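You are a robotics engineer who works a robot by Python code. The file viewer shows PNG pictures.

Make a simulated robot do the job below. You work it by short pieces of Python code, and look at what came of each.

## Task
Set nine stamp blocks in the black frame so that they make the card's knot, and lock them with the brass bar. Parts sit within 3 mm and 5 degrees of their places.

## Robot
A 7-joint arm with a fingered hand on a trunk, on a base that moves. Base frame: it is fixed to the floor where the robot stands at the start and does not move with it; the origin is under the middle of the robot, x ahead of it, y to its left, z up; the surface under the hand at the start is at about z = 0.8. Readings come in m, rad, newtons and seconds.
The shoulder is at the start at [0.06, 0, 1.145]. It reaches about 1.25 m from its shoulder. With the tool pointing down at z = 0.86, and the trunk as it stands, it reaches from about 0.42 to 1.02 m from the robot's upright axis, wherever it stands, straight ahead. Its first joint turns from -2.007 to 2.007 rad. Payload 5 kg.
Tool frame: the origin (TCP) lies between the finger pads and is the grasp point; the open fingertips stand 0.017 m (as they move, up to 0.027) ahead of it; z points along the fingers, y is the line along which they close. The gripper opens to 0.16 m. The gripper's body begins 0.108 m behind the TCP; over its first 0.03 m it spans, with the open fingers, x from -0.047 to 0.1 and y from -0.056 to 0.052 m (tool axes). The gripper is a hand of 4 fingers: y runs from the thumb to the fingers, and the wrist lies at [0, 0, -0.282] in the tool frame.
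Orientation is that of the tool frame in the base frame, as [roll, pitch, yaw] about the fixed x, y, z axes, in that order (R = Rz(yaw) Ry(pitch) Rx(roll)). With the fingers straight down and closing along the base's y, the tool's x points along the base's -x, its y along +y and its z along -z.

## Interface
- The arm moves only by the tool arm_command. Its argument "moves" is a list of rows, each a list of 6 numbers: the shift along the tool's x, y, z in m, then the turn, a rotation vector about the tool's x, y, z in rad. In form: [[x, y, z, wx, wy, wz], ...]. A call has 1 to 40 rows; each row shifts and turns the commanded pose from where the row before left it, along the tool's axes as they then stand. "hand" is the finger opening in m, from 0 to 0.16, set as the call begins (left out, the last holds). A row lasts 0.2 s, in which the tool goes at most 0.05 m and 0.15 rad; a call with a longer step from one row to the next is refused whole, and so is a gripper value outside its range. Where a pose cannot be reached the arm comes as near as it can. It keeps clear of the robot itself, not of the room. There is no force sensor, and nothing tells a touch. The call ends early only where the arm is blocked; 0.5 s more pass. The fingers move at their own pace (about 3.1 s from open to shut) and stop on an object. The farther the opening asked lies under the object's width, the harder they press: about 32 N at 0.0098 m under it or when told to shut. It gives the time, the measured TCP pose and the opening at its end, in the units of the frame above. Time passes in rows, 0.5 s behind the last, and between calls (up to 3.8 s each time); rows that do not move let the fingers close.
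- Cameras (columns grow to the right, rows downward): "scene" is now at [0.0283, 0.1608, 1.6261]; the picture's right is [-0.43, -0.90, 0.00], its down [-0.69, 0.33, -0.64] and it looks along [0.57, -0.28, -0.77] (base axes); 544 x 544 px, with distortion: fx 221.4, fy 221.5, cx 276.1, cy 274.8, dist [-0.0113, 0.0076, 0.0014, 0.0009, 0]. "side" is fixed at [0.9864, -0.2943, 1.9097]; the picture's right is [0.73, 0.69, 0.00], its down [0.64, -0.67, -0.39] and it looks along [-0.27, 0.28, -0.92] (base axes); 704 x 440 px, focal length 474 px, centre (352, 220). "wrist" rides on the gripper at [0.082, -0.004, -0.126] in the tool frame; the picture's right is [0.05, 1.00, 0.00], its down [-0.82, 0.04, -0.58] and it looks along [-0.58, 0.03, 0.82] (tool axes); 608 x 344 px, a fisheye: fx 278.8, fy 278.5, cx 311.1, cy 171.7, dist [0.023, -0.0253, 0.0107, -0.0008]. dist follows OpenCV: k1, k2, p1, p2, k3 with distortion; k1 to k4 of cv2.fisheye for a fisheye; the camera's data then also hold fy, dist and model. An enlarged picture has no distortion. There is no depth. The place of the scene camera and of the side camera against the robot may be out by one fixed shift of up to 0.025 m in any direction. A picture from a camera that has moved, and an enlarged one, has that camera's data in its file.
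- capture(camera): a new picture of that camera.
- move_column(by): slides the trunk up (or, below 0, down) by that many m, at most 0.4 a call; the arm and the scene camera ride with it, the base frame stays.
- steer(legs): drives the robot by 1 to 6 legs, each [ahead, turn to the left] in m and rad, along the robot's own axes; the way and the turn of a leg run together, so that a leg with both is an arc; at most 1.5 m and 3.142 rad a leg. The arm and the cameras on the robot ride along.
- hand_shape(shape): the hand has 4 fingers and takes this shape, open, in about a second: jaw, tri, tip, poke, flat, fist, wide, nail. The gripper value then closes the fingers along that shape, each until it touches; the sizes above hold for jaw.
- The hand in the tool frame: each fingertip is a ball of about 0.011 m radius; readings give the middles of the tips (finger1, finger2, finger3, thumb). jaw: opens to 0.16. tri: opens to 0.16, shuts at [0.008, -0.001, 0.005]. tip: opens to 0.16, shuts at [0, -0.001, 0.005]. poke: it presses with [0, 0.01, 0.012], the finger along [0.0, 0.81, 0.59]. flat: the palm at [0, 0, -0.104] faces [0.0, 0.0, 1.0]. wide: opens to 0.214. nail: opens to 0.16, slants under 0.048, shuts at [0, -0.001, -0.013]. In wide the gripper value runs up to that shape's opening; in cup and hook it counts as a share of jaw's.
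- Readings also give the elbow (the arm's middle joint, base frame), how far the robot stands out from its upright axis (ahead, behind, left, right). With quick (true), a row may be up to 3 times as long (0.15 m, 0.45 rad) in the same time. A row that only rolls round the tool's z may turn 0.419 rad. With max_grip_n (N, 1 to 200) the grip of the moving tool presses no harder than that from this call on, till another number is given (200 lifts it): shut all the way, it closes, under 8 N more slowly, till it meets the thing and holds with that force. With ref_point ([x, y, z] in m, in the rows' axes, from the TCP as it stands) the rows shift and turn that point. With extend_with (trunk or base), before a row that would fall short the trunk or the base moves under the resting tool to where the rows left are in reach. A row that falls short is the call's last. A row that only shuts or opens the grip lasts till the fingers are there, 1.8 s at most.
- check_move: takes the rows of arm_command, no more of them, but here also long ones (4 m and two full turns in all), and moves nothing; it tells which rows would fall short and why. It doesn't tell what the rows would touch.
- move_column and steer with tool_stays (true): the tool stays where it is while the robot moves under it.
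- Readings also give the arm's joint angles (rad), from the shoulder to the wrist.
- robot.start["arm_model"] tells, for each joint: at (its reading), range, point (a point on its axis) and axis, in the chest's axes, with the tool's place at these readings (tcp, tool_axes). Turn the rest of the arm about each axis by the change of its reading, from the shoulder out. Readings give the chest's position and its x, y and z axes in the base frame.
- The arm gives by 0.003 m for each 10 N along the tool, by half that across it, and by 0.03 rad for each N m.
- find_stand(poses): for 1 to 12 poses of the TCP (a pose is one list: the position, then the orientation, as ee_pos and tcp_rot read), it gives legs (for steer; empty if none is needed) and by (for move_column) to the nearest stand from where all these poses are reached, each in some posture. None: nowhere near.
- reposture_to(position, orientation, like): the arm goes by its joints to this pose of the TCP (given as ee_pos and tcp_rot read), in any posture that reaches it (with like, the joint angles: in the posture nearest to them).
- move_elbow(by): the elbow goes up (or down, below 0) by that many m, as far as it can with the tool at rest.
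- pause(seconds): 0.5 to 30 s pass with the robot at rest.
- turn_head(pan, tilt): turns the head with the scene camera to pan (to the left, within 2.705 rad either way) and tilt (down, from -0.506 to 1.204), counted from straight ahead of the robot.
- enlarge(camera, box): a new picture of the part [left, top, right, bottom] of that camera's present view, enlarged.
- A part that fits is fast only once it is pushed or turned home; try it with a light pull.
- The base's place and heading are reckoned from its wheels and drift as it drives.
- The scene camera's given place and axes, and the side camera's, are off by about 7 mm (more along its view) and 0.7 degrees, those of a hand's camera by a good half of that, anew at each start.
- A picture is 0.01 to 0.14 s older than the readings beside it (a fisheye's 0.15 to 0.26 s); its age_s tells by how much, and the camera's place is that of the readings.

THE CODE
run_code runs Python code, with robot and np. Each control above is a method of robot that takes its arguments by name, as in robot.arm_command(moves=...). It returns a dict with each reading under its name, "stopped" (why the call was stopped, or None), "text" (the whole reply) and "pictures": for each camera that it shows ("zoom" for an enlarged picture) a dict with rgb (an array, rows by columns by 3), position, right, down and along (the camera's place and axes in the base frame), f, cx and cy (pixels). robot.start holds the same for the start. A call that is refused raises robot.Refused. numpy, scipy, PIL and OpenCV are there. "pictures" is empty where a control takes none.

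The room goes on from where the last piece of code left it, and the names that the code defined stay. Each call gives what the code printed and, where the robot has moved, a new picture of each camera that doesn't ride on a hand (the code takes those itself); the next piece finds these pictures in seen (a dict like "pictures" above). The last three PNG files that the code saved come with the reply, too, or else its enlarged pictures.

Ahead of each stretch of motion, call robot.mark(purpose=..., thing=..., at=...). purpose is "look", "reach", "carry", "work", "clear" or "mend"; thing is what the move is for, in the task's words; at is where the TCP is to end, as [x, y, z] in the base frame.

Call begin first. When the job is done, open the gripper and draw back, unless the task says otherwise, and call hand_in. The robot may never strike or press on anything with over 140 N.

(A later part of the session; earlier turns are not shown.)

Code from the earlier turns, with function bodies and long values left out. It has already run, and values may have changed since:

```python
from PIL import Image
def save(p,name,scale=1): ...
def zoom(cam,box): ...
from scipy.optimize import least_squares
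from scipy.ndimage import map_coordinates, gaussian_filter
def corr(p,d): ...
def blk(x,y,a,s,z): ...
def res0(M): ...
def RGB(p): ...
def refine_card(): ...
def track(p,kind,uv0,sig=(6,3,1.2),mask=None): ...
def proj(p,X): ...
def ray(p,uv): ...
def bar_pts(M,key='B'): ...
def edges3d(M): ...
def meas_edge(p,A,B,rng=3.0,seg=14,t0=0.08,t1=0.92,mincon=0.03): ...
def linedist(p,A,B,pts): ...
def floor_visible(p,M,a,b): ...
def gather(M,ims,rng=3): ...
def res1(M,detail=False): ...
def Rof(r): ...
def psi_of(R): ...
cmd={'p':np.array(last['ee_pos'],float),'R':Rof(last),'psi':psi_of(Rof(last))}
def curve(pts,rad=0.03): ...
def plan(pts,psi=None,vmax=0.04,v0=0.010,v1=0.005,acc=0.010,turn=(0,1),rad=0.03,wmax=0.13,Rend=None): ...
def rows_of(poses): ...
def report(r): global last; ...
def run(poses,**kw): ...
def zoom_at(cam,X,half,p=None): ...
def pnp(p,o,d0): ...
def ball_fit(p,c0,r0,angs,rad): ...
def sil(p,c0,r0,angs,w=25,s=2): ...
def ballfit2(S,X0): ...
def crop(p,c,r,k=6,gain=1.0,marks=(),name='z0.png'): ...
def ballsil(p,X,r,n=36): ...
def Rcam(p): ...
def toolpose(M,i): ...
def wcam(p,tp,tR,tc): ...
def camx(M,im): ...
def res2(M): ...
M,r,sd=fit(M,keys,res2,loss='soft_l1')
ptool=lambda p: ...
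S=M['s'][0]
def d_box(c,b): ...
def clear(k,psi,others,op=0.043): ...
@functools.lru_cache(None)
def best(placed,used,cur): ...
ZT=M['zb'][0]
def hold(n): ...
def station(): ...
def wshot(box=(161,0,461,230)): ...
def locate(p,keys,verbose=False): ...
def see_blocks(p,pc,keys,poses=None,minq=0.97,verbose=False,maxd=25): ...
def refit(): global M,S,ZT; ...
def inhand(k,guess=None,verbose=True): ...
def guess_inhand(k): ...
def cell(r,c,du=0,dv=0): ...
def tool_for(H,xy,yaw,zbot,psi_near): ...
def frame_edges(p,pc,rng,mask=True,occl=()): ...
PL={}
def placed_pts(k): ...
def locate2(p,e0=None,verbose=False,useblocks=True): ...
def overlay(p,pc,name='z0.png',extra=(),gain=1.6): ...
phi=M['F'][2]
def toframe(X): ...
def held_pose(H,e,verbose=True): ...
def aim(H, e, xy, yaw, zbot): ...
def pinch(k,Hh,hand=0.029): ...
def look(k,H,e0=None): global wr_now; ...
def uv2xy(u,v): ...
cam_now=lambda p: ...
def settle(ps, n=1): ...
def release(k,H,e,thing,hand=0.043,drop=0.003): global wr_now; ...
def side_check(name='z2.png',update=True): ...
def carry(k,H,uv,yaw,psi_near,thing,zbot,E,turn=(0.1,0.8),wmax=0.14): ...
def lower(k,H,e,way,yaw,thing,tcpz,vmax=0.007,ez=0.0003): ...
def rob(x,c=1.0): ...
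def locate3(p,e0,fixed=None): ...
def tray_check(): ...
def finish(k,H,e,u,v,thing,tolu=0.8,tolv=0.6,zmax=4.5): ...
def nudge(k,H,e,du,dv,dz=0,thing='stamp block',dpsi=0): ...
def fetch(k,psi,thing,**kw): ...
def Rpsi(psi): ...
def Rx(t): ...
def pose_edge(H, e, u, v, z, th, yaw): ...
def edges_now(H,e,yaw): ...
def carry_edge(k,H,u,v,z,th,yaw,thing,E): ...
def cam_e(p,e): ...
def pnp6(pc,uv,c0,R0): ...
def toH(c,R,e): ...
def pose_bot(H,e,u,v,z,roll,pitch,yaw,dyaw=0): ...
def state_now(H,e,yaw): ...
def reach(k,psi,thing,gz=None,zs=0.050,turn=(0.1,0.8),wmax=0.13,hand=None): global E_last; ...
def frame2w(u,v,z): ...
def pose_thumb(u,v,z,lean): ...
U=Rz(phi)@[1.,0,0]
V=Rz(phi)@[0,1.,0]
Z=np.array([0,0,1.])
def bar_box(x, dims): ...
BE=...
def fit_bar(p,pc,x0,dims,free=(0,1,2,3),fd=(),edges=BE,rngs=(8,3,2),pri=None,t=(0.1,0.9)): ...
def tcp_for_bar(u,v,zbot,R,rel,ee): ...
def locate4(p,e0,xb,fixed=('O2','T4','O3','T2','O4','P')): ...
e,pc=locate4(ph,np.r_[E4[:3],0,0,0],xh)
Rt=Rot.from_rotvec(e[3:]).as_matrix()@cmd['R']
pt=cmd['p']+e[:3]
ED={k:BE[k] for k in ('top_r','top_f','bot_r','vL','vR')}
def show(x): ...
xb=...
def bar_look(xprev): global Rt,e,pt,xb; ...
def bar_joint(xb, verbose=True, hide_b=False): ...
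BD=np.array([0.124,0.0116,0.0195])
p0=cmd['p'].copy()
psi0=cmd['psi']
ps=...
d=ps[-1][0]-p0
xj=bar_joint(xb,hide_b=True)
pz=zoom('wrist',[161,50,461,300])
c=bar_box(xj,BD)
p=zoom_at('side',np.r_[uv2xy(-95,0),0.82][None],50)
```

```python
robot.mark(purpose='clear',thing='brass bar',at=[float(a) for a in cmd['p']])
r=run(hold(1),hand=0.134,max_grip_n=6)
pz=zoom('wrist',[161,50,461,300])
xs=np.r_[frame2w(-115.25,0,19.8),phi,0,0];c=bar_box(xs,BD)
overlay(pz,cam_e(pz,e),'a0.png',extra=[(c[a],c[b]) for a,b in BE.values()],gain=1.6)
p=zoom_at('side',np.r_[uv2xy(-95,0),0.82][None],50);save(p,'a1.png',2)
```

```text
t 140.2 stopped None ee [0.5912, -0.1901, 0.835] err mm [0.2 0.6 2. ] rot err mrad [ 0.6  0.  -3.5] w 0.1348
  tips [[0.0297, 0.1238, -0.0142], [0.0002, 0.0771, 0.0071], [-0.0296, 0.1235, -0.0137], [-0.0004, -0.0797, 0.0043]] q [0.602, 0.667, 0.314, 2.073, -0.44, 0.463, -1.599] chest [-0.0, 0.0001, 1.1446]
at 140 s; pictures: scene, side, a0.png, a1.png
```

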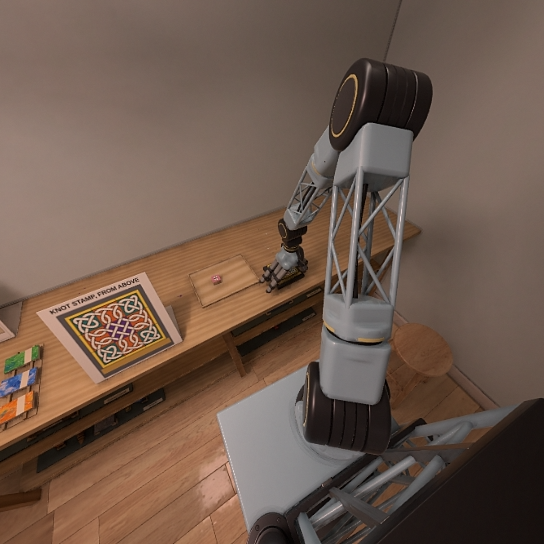

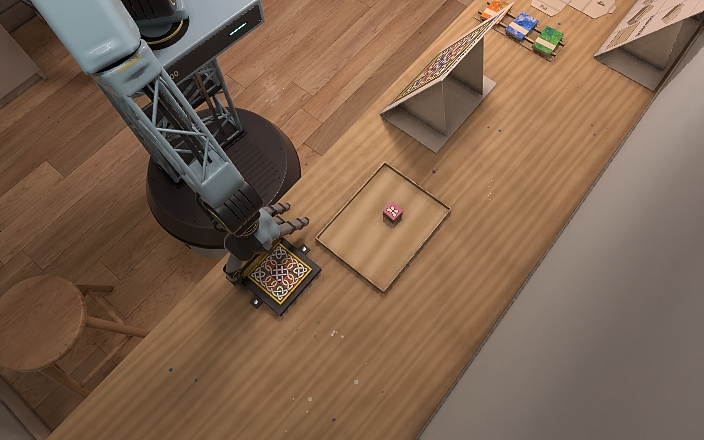

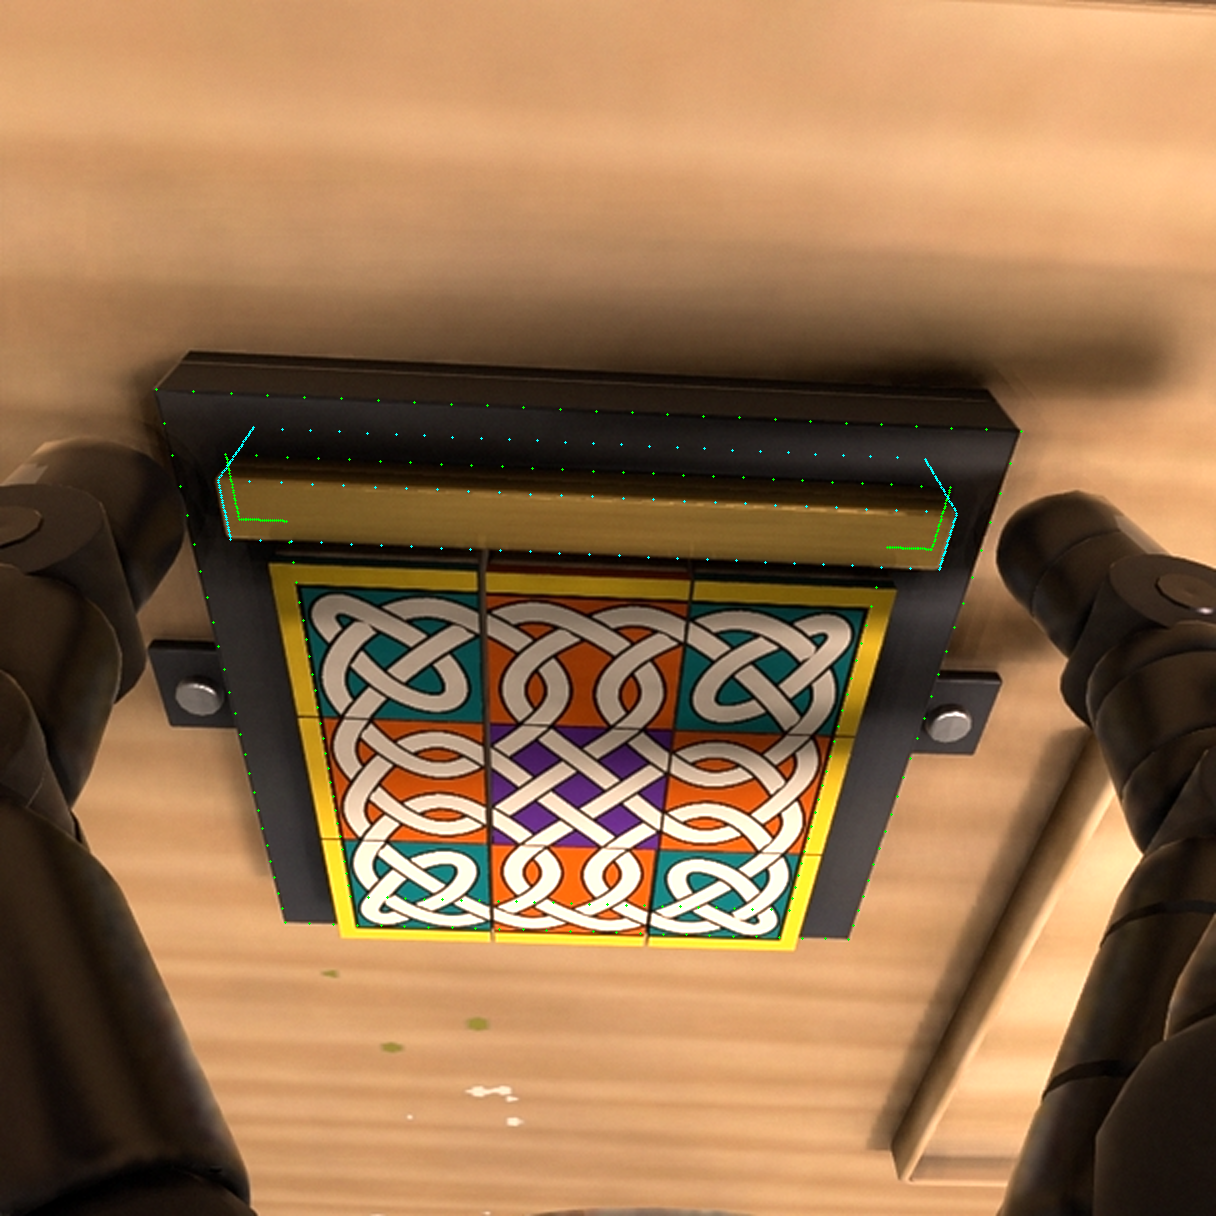

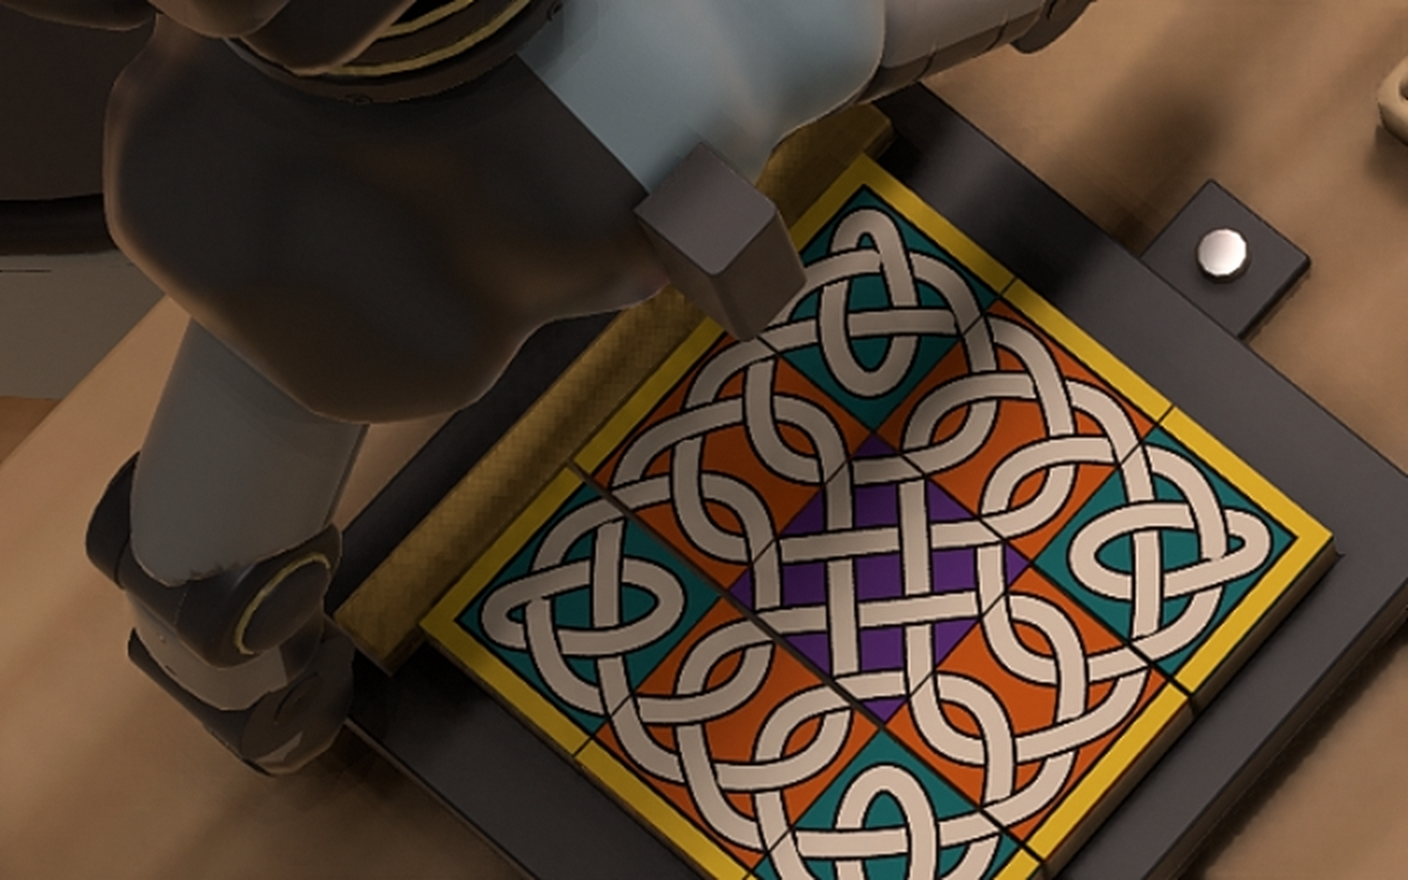

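```python
pz=zoom('wrist',[161,50,461,300])
e,pcw=locate4(pz,e,xs,fixed=tuple(PL))
pS=zoom_at('side',np.r_[uv2xy(-112,0),0.83][None],42);cs=corr(pS,M['side'])
def fit_seated(views,x):
    dims=np.array([0.124,0.0116,0.0198])
    for rng in (4,2.5):
        c=bar_box(x,dims);obs=[]
        for cam,lst in views:
            for nm,(a,b),tt,seg in lst:
                pts=meas_edge(cam,c[a],c[b],rng=rng,seg=seg,t0=tt[0],t1=tt[1],mincon=0.02)
                if len(pts): obs.append((nm,cam,a,b,np.array(pts)))
        def f(y):
            c=bar_box(y[:6],[y[6],y[7],0.0198])
            return np.r_[np.concatenate([rob(linedist(cam,c[a],c[b],v)/0.5,2)/np.sqrt(max(1,len(v)/6)) for k,cam,a,b,v in obs]),y[4]/0.03,(y[6]-0.124)/0.0005,(y[7]-0.0116)/0.0003]
        y=least_squares(f,np.r_[x,dims[:2]],x_scale=0.001).x;x=y[:6];dims[:2]=y[6:]
    show(x);c=bar_box(x,dims);print(np.round(dims*1e3,2),{k:(len(v),round(float(np.median(linedist(cam,c[a],c[b],v))),2)) for k,cam,a,b,v in obs})
    print({k:np.round(toframe(v)[0]*1e3,1).tolist() for k,v in c.items() if k[2]=='t'})
    return x
vw=(pcw,[('wf',('fLt','fRt'),(0.05,0.95),14),('wL',('rLt','fLt'),(0.2,0.8),5),('wR',('rRt','fRt'),(0.2,0.8),5)])
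vs=(cs,[('sr',('rRt','rLt'),(0.04,0.46),12),('sR',('rRt','fRt'),(0.2,0.8),8),('sfR',('fRt','fLt'),(0.008,0.05),6),('sfL',('fRt','fLt'),(0.95,0.992),6)])
xseat=fit_seated([vw,vs],xs)
```

```text
tool err edges [-0.38  0.67  2.36  0.25 -0.25 -2.8 ] with blocks [-0.43  0.4   2.28 -0.1  -3.11 -1.44] ['O2', 'T4', 'O3', 'T3', 'T2', 'T1', 'O1']
  edge res {('ofl', 'onl'): (7, -0.28), ('ofr', 'onr'): (7, -0.44), ('onl', 'onr'): (18, 0.59)}
  top centre uvz [-115.33   -0.09   19.26] yaw -0.18 roll 1.21 tilt 0.06 in tool [-1.52 -2.21 10.73]
[124.85  11.9   19.8 ] {'wf': (22, 0.07), 'wL': (3, -0.07), 'wR': (3, 0.15), 'sr': (15, -0.04), 'sR': (1, 0.09), 'sfR': (3, 0.13), 'sfL': (3, 0.13)}
{'rLt': [-121.1, 62.4, 19.4], 'rRt': [-121.5, -62.5, 19.3], 'fLt': [-109.2, 62.3, 19.2], 'fRt': [-109.6, -62.5, 19.1]}
at 140 s; pictures: 344_zoom.png, 346_zoom.png
```

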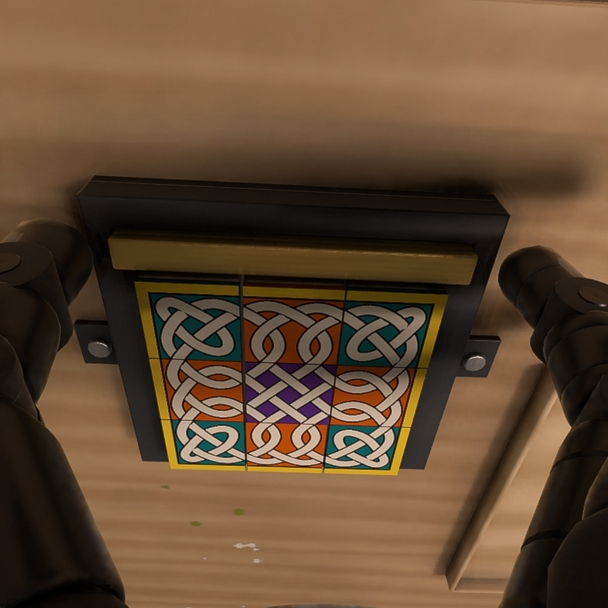

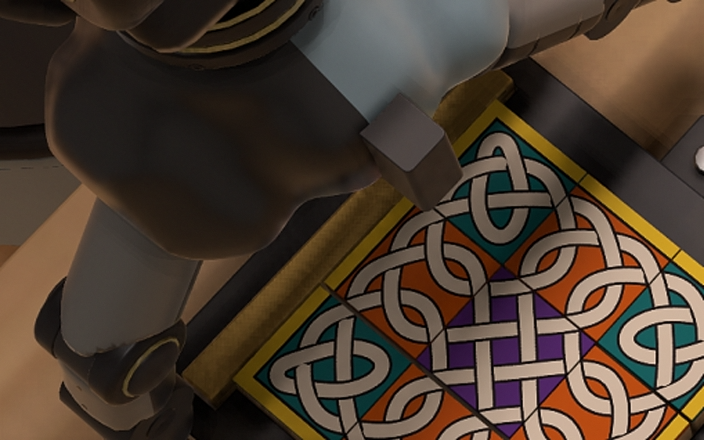

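```python
p0=cmd['p'].copy();end=np.array([0.525,-0.215,0.985])
robot.mark(purpose='clear',thing='brass bar and frame',at=[float(a) for a in end])
ps=plan([p0+[0,0,0.075],end],vmax=0.04,v0=0.008,v1=0.008,rad=0.04)
r=run(ps)
side_check()
pS=zoom_at('side',np.r_[uv2xy(-62,0),0.825][None],64);cs=corr(pS,M['side']);save(pS,'a0.png',2)
pw=zoom('wrist',[211,90,411,290]);save(pw,'a1.png',1.5)
```

```text
t 142.1 stopped None ee [0.5244, -0.2146, 0.9877] err mm [-0.6  0.4  2.7] rot err mrad [ 0.7 -2.  -3.5] w 0.1343
  tips [[0.0291, 0.1254, -0.0154], [0.0002, 0.0771, 0.0071], [-0.0305, 0.1235, -0.0131], [-0.0004, -0.0797, 0.0043]] q [0.852, 0.347, 0.482, 2.168, -0.255, 0.674, -1.84] chest [0.0001, -0.0, 1.1446]
   side O2 uv [-18.08  -0.19] yaw -0.01 was [-18.08  -0.19  23.8 ]
   side T4 uv [-18.14 -36.65] yaw 0.01 was [-18.14 -36.65  23.8 ]
   side O3 uv [-54.12 -36.74] yaw -0.02 was [-54.12 -36.74  23.8 ]
   side T3 uv [-90.09 -36.74] yaw -0.04 was [-90.1  -36.74  23.8 ]
   side T2 uv [-18.05  36.34] yaw -0.04 was [-18.05  36.33  23.8 ]
   side O4 uv [-54.01  36.35] yaw -0.05 was [-54.02  36.35  23.8 ]
   side T1 uv [-89.97  36.34] yaw -0.07 was [-90.03  36.35  23.8 ]
   side P uv [-54.05   0.23] yaw -0.0 was [-54.05   0.23  23.8 ]
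   side O1 uv [-90.02   0.19] yaw -0.0 was [-90.03   0.19  23.8 ]
at 142 s; pictures: scene, side, z2.png, a0.png, a1.png
```

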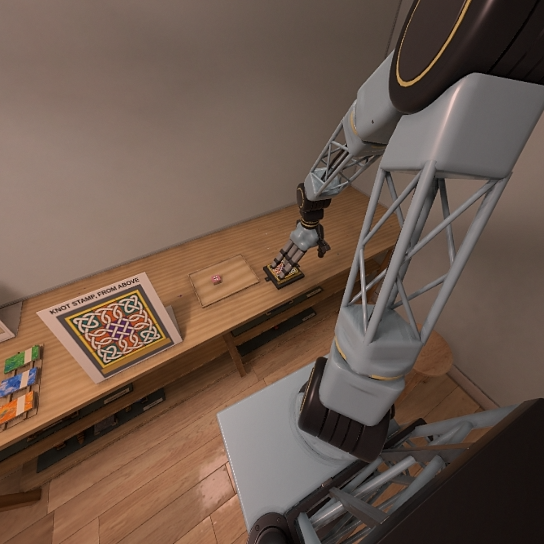

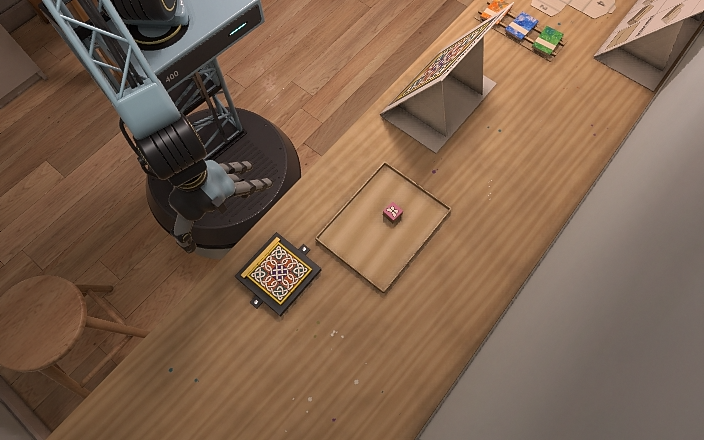

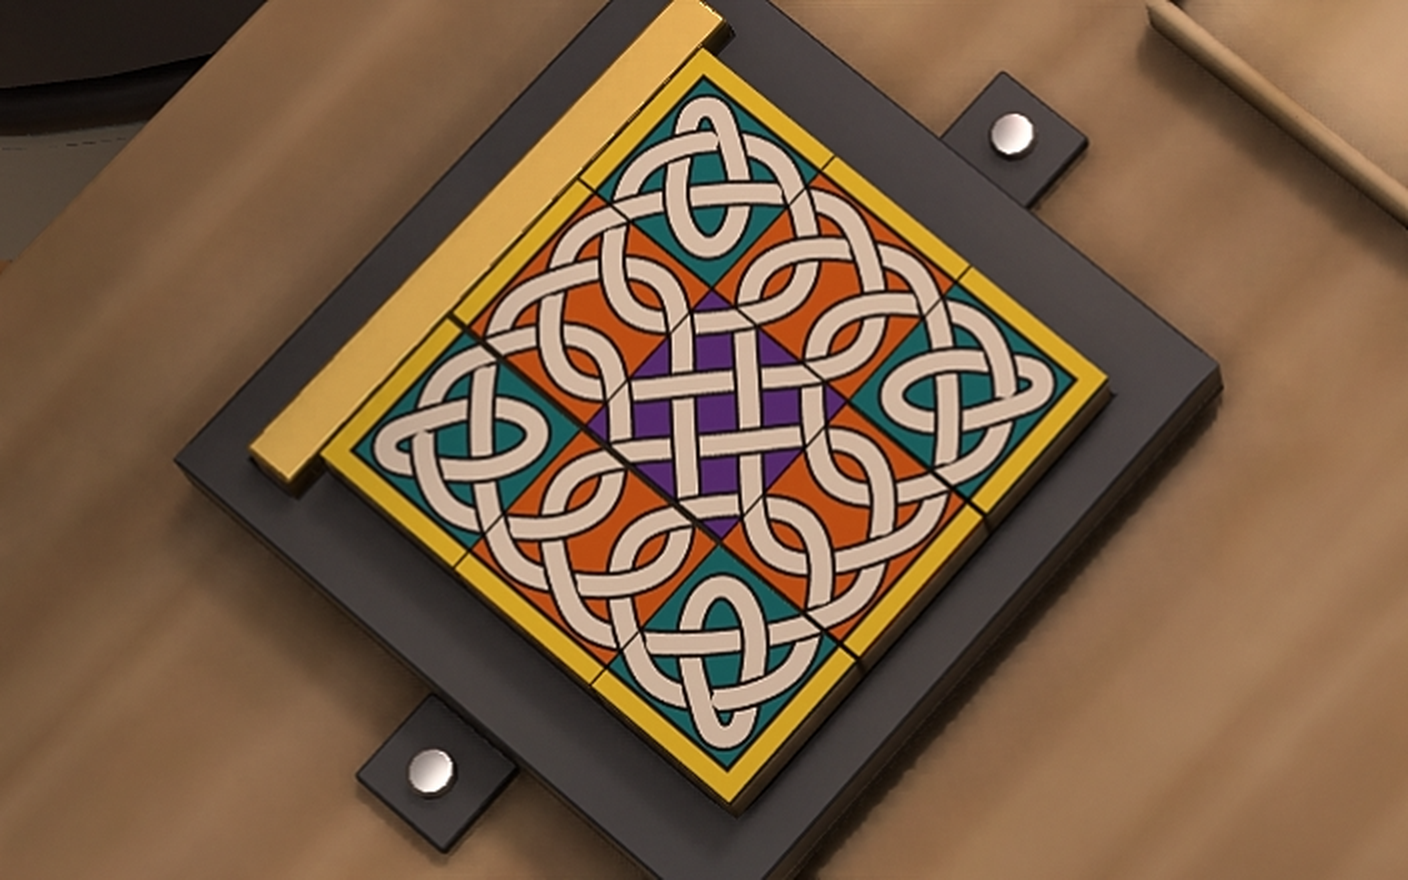

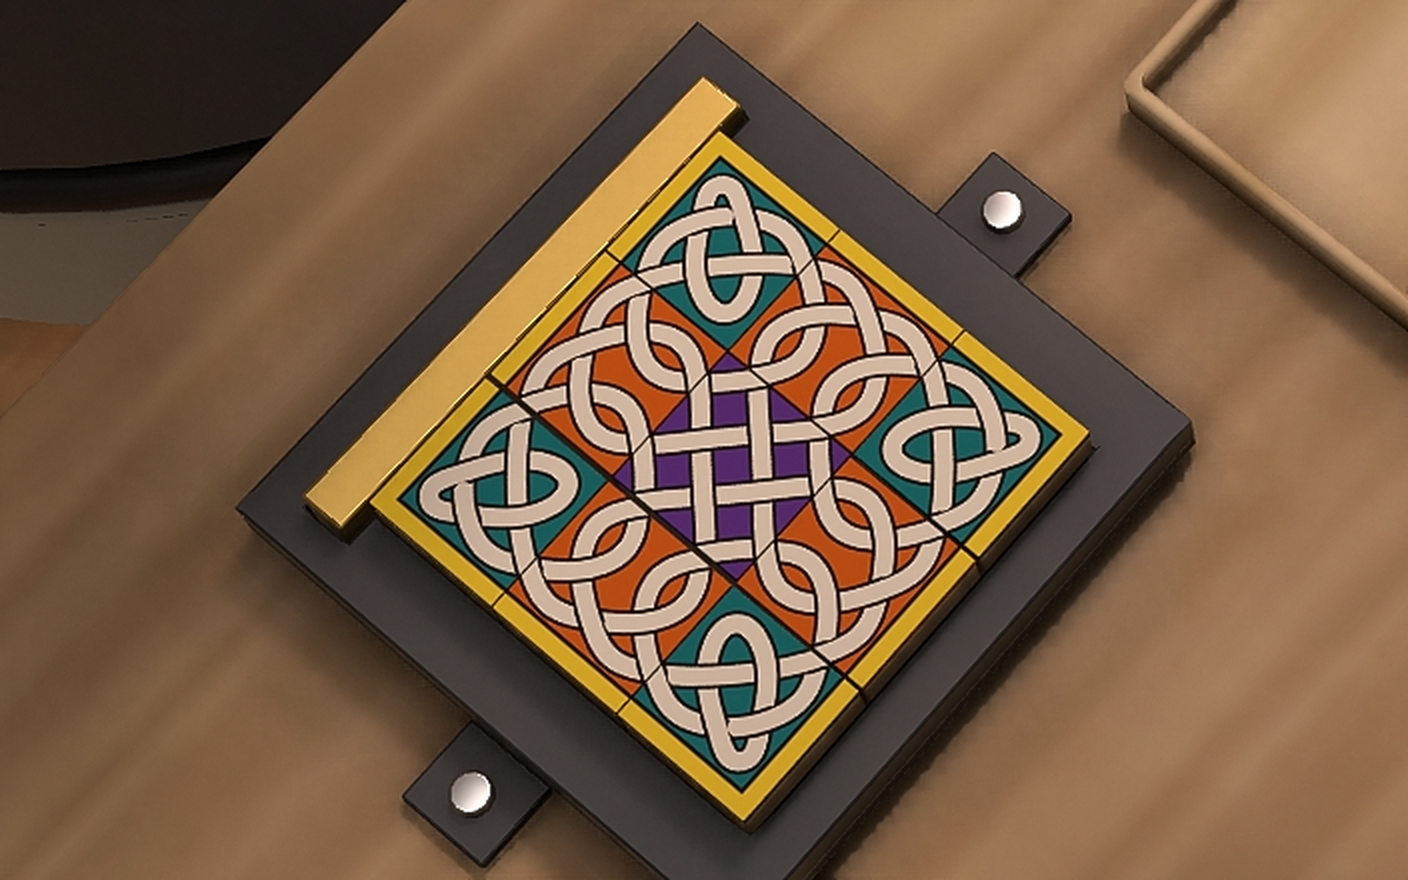

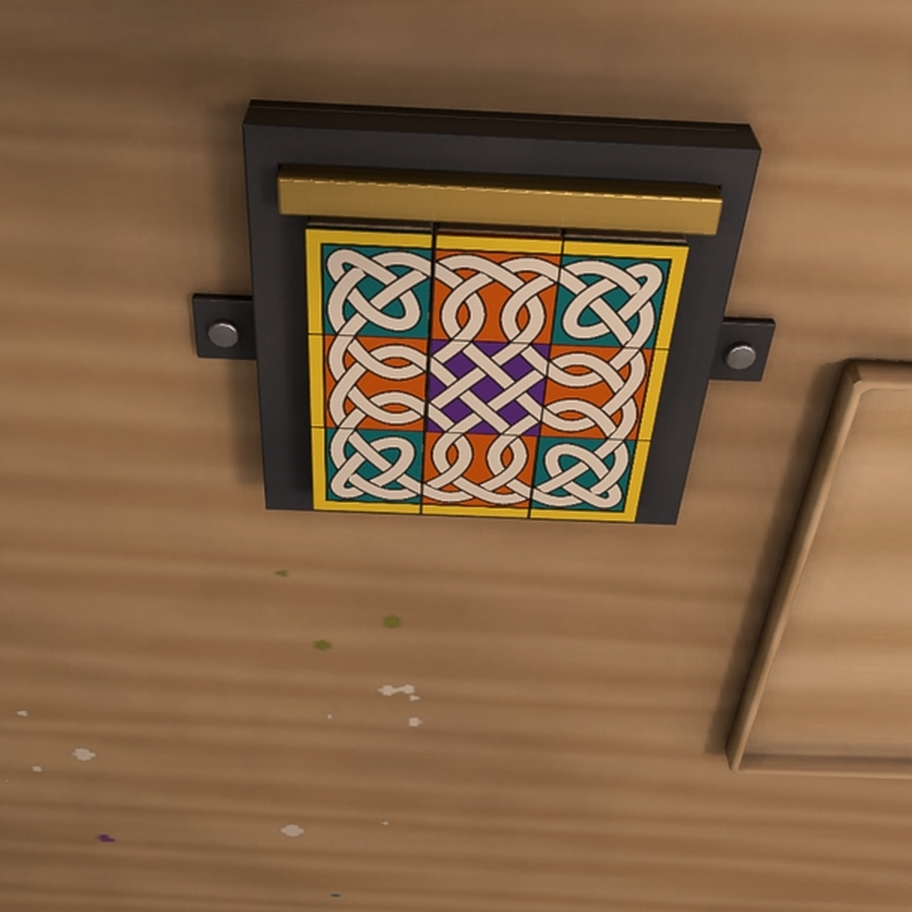

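```python
p0s=robot.start['pictures']['side'];p1s=robot.capture(camera='side')['pictures']['side']
A=np.asarray(p0s['rgb']).astype(float);B=np.asarray(p1s['rgb']).astype(float)
D=np.abs(gaussian_filter(A,(1,1,0))-gaussian_filter(B*A.mean()/B.mean(),(1,1,0))).max(2)
Image.fromarray(np.vstack([np.hstack([A,B]),np.hstack([np.clip(D*5,0,255)[...,None].repeat(3,2),0*B])]).astype(np.uint8)).save('a0.png')
pK=zoom_at('side',np.array([[0.7393,0.1146,ZT]]),30);cK=corr(pK,M['side'])
X=blk(0.7393,0.1146,-0.03,S,ZT)
overlay(pK,cK,'a1.png',extra=[(X[i],X[(i+1)%4]) for i in range(4)],gain=1.2)
```

```text
at 142 s; pictures: a0.png, a1.png
```

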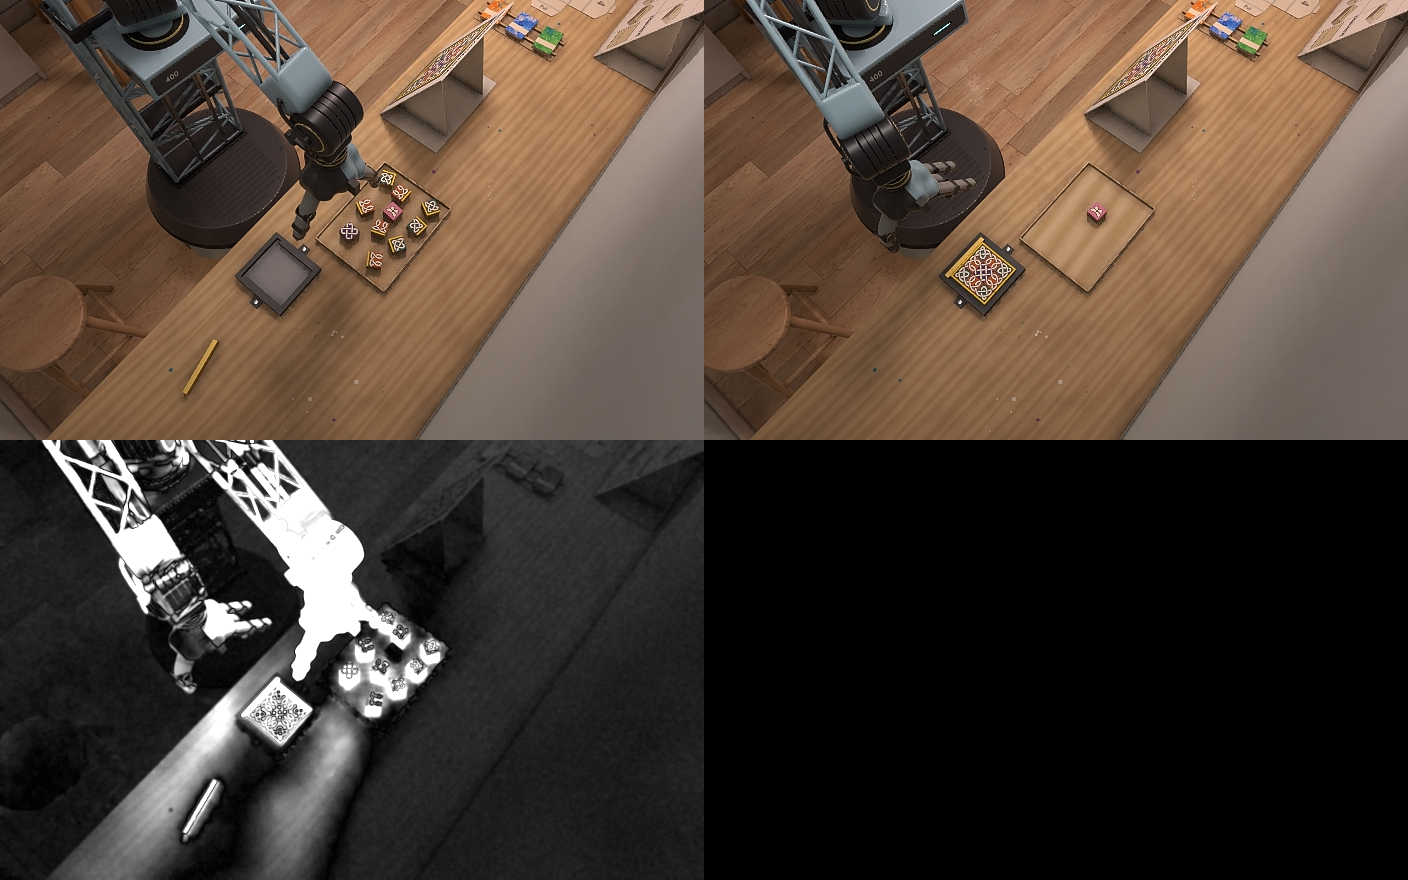

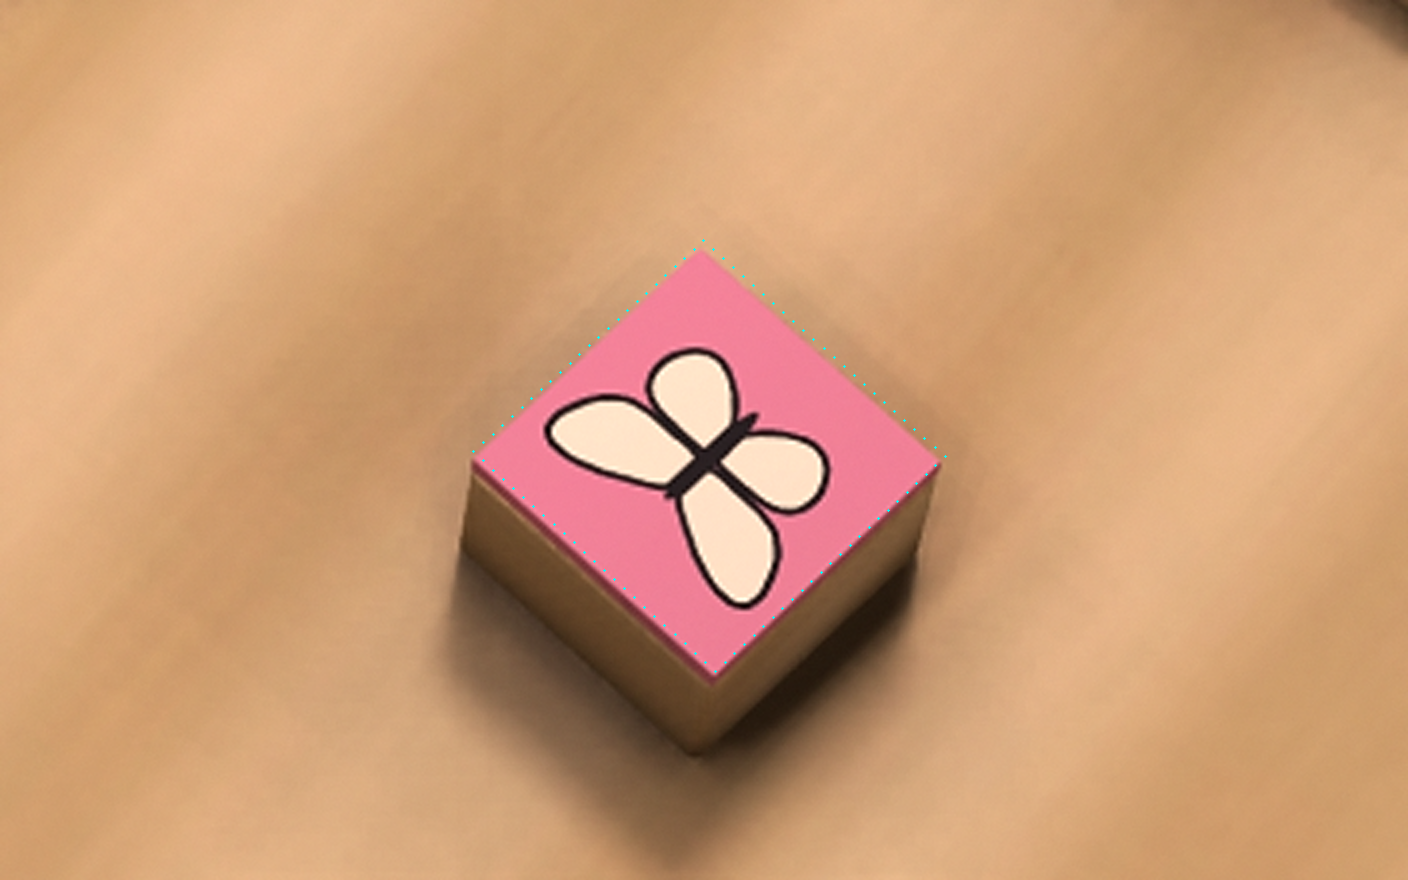

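Request:
hand_in()

```text
Handed in.
```

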